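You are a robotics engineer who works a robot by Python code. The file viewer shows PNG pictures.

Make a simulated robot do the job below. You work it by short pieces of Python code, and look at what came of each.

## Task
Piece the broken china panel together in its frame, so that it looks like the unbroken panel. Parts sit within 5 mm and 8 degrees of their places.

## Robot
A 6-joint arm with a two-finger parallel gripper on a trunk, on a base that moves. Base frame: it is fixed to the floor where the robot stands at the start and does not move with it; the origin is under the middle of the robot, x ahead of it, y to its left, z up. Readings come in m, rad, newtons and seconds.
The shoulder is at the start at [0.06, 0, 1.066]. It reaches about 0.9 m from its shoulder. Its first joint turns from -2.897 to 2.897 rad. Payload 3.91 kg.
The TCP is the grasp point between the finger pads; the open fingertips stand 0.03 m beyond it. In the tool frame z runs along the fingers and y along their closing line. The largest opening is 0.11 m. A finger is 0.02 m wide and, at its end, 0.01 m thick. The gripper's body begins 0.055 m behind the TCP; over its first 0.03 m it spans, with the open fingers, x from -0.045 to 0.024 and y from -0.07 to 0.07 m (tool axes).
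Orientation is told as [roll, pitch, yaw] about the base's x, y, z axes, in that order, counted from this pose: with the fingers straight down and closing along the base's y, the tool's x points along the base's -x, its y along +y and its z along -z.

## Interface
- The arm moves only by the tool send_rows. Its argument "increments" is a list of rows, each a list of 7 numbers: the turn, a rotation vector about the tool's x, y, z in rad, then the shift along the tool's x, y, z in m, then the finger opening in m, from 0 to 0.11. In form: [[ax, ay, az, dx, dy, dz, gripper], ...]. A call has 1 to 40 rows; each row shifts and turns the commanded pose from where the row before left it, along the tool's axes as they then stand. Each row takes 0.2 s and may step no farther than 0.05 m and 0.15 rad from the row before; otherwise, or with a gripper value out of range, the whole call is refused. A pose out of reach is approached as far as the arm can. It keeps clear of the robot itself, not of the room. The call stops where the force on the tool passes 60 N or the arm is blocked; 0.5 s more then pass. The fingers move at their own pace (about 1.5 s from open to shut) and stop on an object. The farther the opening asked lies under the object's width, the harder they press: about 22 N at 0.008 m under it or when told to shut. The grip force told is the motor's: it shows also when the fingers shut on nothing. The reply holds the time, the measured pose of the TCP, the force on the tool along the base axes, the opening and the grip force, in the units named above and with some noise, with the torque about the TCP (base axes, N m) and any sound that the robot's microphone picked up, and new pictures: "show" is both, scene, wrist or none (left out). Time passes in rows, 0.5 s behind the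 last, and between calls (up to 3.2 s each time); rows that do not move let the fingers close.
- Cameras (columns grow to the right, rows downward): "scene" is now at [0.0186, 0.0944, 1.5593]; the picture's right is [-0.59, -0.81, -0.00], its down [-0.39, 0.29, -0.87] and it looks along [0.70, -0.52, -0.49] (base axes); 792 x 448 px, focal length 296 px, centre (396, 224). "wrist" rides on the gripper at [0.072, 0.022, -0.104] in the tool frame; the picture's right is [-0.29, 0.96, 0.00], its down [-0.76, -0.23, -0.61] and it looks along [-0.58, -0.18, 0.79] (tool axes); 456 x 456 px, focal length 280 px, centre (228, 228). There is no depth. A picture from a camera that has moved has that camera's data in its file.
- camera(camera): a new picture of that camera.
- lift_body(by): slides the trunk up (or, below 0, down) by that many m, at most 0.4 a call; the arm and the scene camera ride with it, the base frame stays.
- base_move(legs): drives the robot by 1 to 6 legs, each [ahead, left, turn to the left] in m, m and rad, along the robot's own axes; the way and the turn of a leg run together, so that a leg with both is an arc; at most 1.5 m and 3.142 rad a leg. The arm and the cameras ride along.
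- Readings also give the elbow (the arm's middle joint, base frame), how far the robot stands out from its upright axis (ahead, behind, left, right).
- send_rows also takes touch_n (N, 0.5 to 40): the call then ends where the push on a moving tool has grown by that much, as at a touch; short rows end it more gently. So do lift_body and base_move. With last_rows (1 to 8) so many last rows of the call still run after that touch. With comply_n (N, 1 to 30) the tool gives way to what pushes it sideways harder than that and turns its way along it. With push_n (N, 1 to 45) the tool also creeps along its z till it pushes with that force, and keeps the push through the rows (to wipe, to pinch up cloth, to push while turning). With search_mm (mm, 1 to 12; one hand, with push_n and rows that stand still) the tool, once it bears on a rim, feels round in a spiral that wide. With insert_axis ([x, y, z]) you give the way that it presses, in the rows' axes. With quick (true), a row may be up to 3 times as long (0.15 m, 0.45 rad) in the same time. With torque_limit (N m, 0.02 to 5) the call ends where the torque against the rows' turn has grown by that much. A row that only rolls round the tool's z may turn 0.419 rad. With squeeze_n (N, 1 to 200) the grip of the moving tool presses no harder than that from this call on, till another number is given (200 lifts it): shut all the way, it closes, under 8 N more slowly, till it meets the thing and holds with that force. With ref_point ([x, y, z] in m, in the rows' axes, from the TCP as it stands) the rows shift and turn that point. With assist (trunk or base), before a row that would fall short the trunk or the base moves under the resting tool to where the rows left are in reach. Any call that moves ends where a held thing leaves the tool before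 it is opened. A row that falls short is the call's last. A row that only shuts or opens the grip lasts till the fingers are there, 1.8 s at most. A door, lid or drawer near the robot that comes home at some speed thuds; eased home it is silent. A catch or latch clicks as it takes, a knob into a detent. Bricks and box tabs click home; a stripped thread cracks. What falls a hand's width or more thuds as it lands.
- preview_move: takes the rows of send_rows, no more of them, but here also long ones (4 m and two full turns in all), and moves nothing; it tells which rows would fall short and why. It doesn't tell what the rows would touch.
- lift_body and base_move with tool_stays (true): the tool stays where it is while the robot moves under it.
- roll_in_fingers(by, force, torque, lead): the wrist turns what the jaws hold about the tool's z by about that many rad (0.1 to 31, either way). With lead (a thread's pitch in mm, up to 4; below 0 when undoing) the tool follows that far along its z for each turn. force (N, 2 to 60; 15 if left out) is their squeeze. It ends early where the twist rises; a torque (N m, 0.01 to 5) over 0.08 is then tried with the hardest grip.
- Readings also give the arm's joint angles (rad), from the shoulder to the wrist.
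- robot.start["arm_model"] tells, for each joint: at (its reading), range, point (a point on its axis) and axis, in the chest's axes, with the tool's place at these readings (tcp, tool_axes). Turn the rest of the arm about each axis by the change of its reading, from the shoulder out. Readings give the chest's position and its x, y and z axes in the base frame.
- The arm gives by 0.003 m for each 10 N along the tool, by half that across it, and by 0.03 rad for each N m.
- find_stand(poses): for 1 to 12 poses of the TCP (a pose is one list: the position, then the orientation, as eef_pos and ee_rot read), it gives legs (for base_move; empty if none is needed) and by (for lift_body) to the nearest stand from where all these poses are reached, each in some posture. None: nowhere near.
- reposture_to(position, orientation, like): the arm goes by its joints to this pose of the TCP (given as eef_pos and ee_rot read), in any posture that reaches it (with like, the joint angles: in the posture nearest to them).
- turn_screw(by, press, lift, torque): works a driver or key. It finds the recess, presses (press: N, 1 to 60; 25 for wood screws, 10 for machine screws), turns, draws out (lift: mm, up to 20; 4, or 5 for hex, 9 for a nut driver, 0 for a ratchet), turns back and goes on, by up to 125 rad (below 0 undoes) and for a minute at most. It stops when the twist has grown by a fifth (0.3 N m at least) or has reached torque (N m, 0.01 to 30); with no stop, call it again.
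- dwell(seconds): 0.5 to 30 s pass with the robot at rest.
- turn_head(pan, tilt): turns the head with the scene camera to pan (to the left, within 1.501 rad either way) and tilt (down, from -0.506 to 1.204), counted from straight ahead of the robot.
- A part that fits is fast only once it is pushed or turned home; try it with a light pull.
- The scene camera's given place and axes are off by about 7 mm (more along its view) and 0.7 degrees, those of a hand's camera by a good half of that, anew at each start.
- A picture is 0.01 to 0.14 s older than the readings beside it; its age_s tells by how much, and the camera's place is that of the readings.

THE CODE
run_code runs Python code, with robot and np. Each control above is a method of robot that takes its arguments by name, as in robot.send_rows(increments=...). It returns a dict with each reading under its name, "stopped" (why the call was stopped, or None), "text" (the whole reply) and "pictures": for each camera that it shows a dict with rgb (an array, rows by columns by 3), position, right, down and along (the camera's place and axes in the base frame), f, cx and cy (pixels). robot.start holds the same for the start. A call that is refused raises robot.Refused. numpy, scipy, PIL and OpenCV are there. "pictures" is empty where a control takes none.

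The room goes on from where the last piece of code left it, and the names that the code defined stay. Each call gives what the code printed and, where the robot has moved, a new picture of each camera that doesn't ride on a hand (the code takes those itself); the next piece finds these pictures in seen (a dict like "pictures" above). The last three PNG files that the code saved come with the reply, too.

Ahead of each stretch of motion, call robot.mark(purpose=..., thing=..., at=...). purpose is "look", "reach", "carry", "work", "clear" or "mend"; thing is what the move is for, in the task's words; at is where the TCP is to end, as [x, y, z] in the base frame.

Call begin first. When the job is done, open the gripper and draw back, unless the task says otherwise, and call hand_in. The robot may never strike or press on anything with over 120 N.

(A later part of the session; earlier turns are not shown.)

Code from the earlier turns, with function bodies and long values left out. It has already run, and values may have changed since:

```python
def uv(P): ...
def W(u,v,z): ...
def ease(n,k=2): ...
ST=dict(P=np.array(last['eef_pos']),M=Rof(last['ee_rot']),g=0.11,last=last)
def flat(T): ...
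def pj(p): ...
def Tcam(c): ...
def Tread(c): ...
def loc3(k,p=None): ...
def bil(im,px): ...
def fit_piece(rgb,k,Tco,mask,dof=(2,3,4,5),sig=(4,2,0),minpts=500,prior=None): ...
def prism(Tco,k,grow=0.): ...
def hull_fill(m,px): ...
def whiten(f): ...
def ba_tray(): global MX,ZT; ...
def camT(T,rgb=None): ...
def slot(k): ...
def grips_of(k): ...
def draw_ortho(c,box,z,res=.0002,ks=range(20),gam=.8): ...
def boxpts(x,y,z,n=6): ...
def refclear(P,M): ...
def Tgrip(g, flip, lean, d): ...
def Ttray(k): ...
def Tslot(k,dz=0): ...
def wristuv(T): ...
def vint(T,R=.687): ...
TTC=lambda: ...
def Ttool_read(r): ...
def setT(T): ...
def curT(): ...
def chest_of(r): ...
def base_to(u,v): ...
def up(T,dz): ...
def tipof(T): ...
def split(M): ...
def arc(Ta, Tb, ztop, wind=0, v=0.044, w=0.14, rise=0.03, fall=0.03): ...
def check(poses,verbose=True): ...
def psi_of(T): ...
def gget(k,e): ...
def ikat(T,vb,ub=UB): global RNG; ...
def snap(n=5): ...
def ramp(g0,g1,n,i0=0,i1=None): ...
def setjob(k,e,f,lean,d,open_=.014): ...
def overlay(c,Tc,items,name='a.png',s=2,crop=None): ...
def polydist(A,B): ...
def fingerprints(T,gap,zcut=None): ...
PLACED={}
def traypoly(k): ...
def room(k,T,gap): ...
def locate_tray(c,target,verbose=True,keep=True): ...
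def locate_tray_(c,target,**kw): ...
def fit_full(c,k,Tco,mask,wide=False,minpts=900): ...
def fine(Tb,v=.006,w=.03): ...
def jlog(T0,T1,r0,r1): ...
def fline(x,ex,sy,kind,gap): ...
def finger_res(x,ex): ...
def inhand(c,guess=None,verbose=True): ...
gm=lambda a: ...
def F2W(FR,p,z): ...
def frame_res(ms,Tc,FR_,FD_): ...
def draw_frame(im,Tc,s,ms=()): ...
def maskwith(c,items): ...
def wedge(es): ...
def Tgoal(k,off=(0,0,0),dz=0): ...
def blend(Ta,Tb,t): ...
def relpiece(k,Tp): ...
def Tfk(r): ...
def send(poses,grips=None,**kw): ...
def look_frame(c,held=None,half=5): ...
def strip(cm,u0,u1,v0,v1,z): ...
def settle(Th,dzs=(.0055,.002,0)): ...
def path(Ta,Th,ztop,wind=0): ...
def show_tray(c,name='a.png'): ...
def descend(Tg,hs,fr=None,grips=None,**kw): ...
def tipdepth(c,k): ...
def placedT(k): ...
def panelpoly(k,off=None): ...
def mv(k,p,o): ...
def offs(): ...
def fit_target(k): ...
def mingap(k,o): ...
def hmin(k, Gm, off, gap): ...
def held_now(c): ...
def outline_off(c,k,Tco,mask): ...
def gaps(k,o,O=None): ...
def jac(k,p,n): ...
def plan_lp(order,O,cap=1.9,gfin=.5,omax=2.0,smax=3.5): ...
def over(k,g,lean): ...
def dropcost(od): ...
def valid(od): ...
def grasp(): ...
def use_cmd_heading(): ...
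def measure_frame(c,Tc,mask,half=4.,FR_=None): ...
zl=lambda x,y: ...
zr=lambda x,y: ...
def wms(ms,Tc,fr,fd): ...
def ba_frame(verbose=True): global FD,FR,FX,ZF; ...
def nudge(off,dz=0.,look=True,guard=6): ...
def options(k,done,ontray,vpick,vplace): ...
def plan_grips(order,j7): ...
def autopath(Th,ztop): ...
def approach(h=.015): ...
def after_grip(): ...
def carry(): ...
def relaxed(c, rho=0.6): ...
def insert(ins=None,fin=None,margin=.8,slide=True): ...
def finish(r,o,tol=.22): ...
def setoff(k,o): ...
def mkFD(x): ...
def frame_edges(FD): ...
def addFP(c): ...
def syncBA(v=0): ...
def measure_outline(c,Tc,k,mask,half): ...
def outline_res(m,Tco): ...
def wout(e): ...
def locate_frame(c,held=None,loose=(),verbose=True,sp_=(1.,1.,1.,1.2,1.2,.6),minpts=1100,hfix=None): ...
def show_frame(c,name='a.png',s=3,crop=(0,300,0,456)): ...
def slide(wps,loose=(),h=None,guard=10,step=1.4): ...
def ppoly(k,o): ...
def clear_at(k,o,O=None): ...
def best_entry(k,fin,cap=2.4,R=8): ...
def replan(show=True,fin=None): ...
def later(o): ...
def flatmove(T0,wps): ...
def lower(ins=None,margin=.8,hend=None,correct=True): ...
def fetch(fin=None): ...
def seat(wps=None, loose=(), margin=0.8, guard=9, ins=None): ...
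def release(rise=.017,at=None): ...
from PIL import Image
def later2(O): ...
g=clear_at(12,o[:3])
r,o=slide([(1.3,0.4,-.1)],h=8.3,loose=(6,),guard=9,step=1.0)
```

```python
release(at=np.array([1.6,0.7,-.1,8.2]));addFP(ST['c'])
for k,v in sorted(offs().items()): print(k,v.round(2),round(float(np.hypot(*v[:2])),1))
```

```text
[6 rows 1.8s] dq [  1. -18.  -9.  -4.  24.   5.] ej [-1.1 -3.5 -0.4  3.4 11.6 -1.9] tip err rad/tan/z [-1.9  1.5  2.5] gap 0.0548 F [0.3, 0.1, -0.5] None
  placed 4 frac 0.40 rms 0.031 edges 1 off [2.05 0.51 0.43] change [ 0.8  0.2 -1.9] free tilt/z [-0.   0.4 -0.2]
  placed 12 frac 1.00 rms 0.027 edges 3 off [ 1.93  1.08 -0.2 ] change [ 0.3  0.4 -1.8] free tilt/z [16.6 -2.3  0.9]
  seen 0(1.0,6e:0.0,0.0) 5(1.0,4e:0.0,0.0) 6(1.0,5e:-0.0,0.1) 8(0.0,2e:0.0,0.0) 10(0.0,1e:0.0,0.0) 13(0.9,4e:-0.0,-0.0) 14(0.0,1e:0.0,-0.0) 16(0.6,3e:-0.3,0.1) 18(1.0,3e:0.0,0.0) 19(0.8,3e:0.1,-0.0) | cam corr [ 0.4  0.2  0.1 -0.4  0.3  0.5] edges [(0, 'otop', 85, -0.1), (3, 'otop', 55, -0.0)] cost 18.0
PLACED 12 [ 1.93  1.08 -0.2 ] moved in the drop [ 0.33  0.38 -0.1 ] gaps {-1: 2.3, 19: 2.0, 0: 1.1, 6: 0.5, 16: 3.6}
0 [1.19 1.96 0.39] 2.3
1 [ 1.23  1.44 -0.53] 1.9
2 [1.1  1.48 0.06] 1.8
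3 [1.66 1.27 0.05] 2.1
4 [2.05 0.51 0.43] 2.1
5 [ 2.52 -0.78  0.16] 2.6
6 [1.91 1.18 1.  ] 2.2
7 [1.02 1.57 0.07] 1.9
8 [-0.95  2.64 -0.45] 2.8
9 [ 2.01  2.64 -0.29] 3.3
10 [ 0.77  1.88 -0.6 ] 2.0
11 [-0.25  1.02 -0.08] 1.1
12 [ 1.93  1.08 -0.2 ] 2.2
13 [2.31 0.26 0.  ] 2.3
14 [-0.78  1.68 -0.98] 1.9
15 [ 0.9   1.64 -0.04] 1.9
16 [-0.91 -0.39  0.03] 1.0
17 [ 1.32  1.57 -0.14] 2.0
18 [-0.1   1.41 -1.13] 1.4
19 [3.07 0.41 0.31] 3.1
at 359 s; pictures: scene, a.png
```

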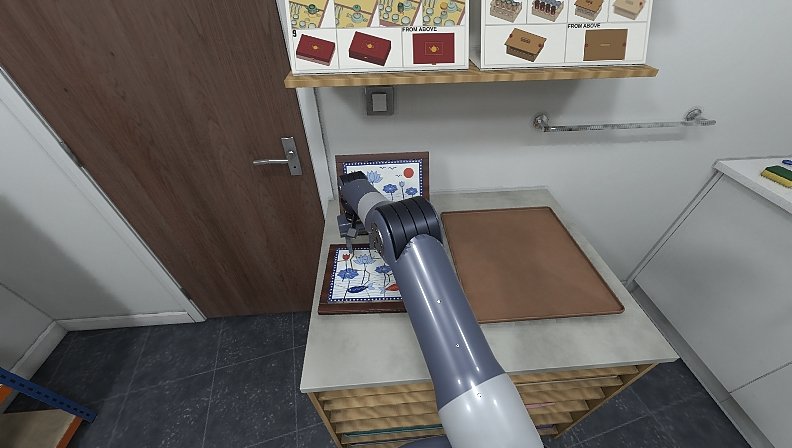

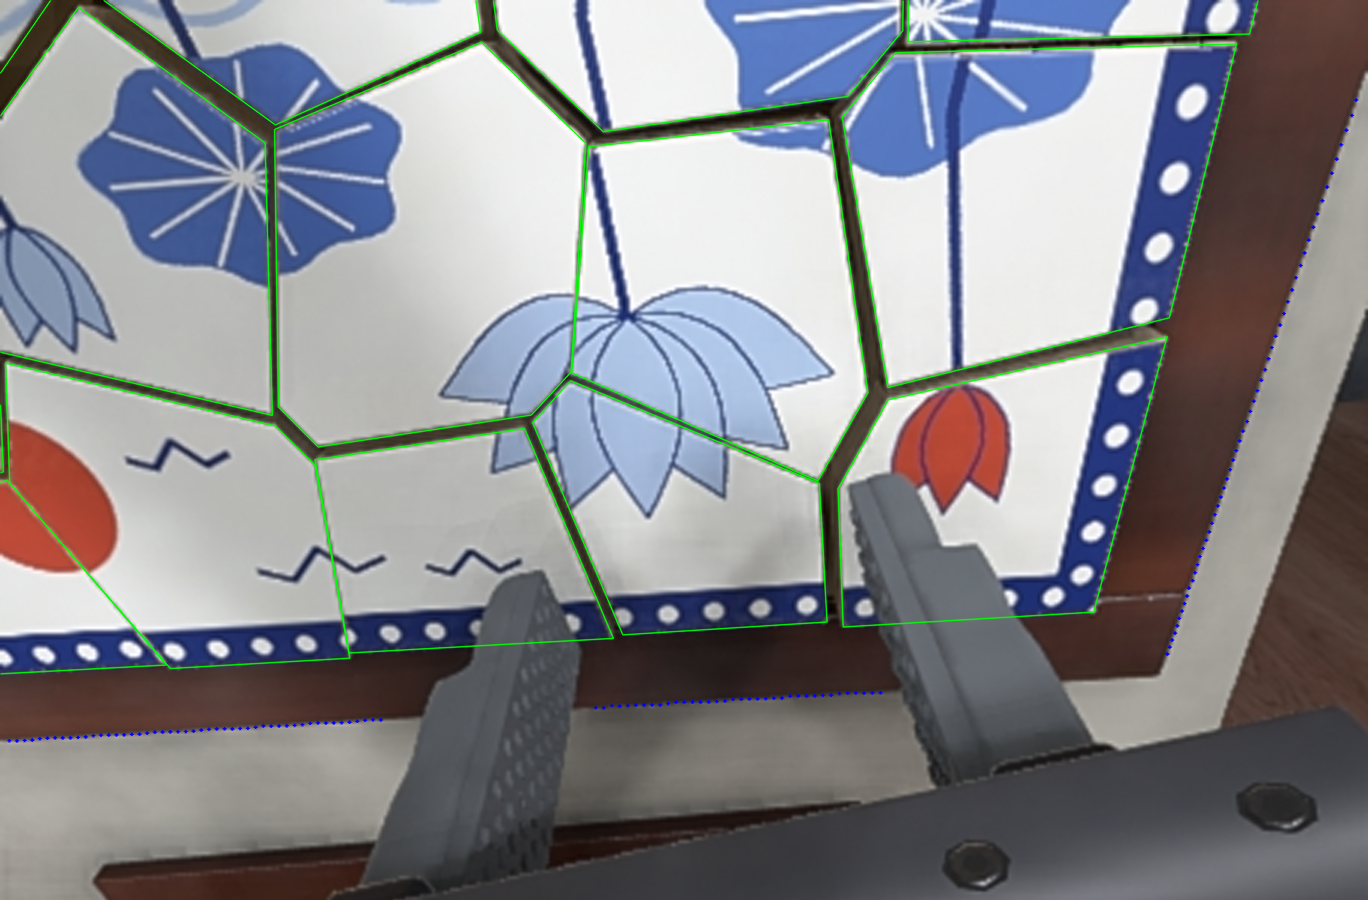

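```python
T0=curT();T1=T0.copy();T1[:3,3]=W(.715,.245,1.05)
ps=[]
for t in ease(11,1):
    P=T0[:3,3]+(T1[:3,3]-T0[:3,3])*np.array([t**1.5,t**1.5,t]);ps.append((P,T0[:3,:3]))
print(uv(T0[:3,3]),max(np.linalg.norm(a[0]-b[0]) for a,b in zip(ps,ps[1:])))
if check(ps):
    robot.mark(purpose='clear',thing='china panel',at=T1[:3,3].tolist())
    r=send(ps,[ST['g']]*2+[.09]*(len(ps)-2))
    c=snap();ST['c']=c
    Image.fromarray(np.clip(c['rgb'],0,255).astype(np.uint8)).resize((1368,1368),Image.BICUBIC).save('b.png')
    KEEP={k:v.copy() for k,v in PLACED.items()}
    locate_frame(c,None,sp_=(2,2,2,2,2,1.5));show_frame(c)
```

```text
[0.8527 0.3089 0.8941] 0.025652653621985586
rows 11 ikerr 0.0000 j4min 0.60 j6 1.28..1.33 j7 0.12..0.15 refclear 0.111 wristz 1.20
  [11 rows 2.7s] dq [  31. -616.  659.   -3.  -51.  -28.] ej [ -0.2   0.6 -14.6   3.4  19.6  -4.9] tip err rad/tan/z [0.6 0.8 4.2] gap 0.0899 F [0.2, 0.1, -0.3] None
  placed 9 frac 1.00 rms 0.030 edges 4 off [ 2.02  2.58 -0.24] change [ 0.  -0.1  1. ] free tilt/z [-18.1  -4.6  -3.8]
  placed 12 frac 1.00 rms 0.039 edges 3 off [ 1.92  1.06 -0.2 ] change [-0. -0.  0.] free tilt/z [26.9 -3.9  3.4]
  seen 0(1.0,6e:-0.1,0.1) 1(1.0,4e:-0.1,-0.0) 2(1.0,2e:-0.0,-0.0) 3(0.9,5e:0.0,0.1) 4(0.8,2e:-0.2,0.1) 5(1.0,5e:-0.1,0.1) 6(1.0,4e:-0.1,-0.0) 7(1.0,2e:0.1,0.0) 8(0.9,5e:-0.0,-0.2) 10(1.0,5e:-0.0,-0.2) 11(1.0,2e:-0.0,0.1) 13(1.0,5e:-0.3,0.0) 14(0.9,1e:-0.0,-0.2) 15(1.0,4e:0.0,0.0) 16(0.3,2e:-0.1,-0.1) 17(1.0,3e:0.1,0.1) 19(1.0,3e:-0.1,-0.0) | cam corr [-0.2 -0.  -0.3 -0.8  0.   0.3] edges [(0, 'otop', 126, 0.1), (1, 'otop', 80, -0.1), (3, 'otop', 69, 0.1)] cost 29.1
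at 362 s; pictures: scene, b.png, a.png
```

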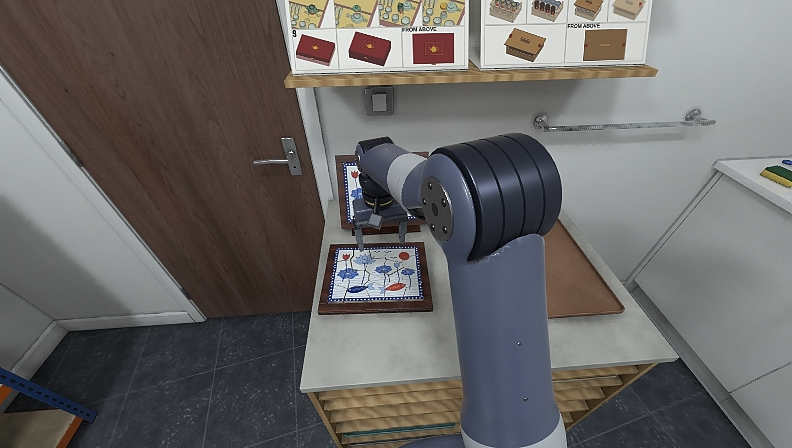

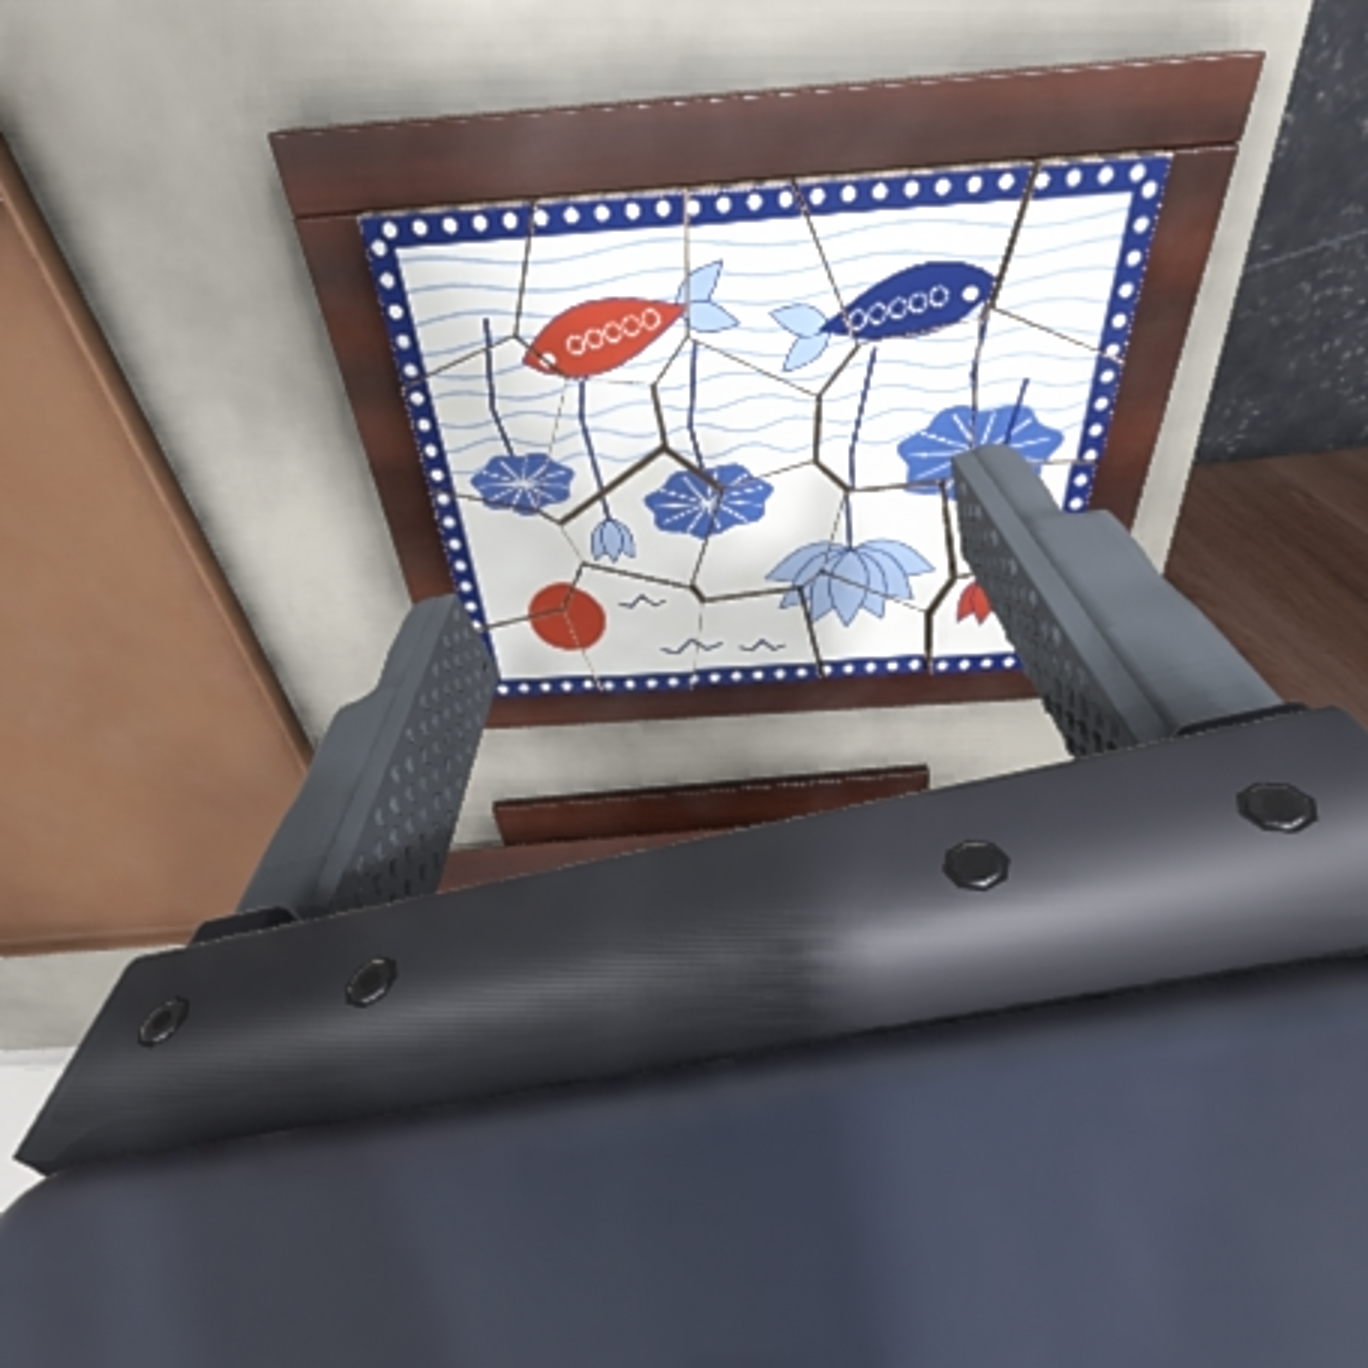

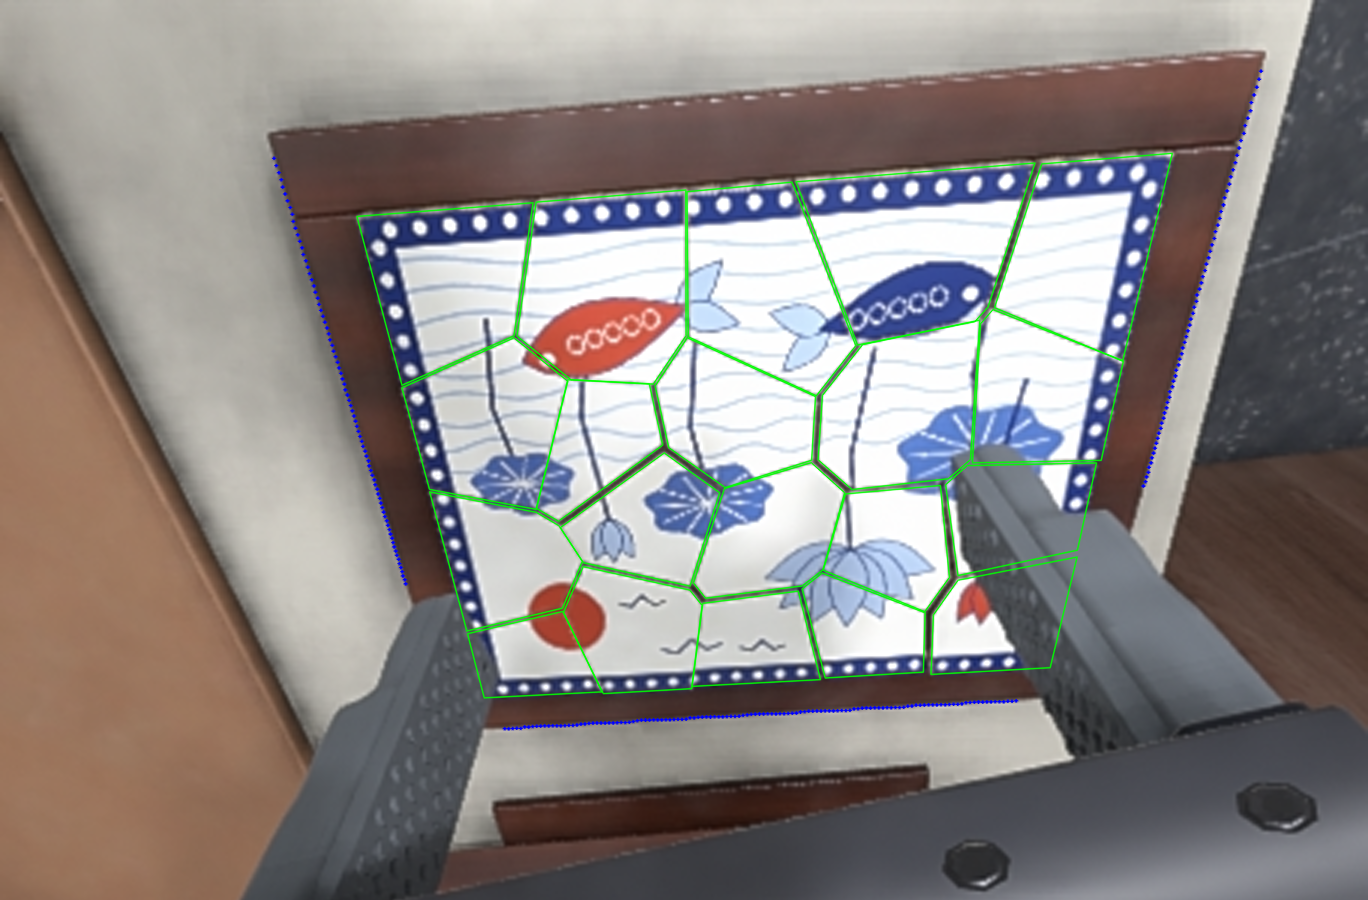

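```python
O=offs()
print('max offset %.1f mm, max turn %.1f deg, worst corner %.1f mm, pieces %d'%(max(np.hypot(*v[:2]) for v in O.values()),max(abs(v[2]) for v in O.values()),max(np.linalg.norm(ppoly(k,v)-ppoly(k,[0,0,0]),axis=1).max() for k,v in O.items()),len(O)))
ims=[robot.camera(camera='scene')['pictures']['scene']['rgb'].astype(np.float32) for _ in range(5)];im=np.mean(ims,0)
Image.fromarray(np.uint8(im[225:325,305:445])).resize((1260,900),Image.BICUBIC).save('a.png')
```

```text
max offset 3.3 mm, max turn 1.1 deg, worst corner 3.4 mm, pieces 20
at 362 s; pictures: a.png
```

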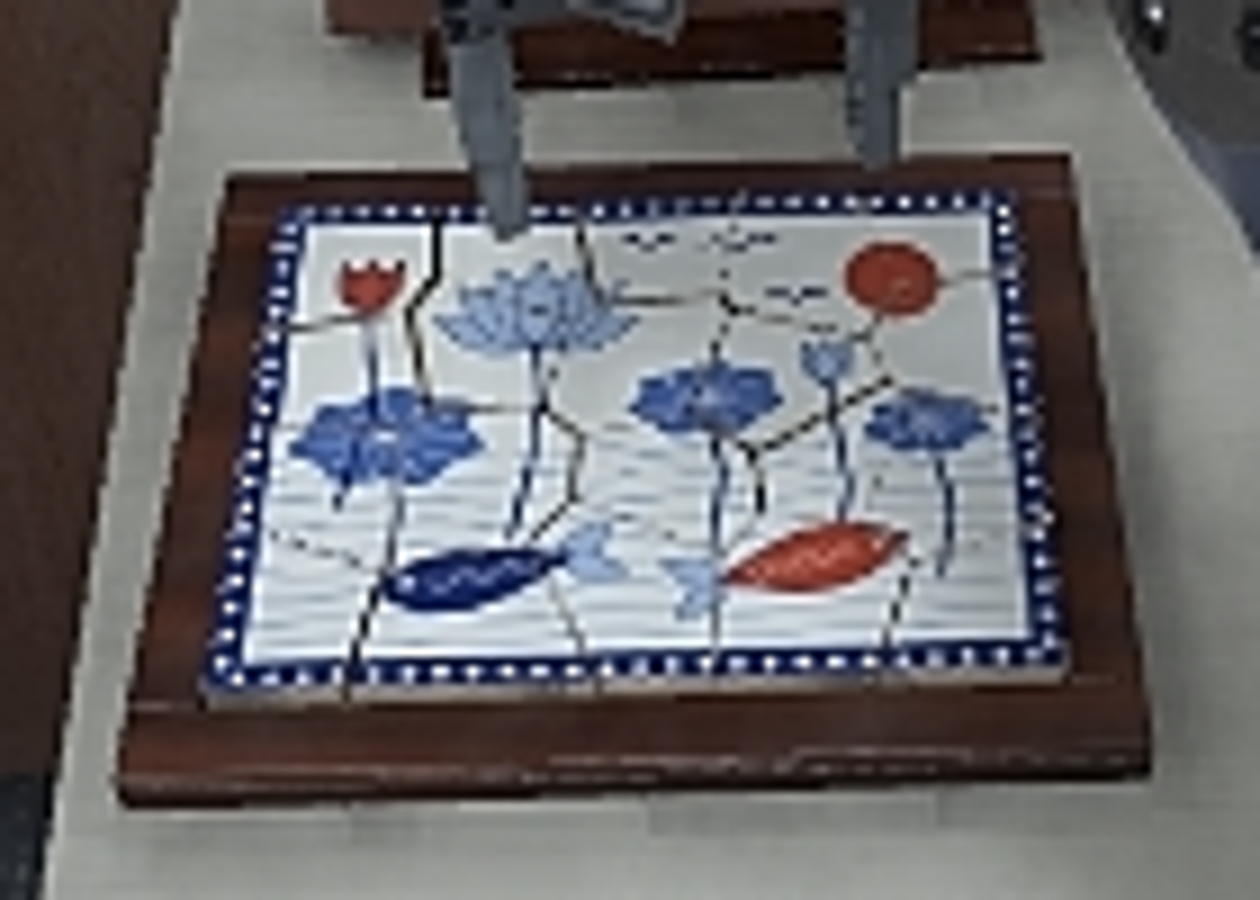

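Request:
hand_in()

```text
Handed in.
```

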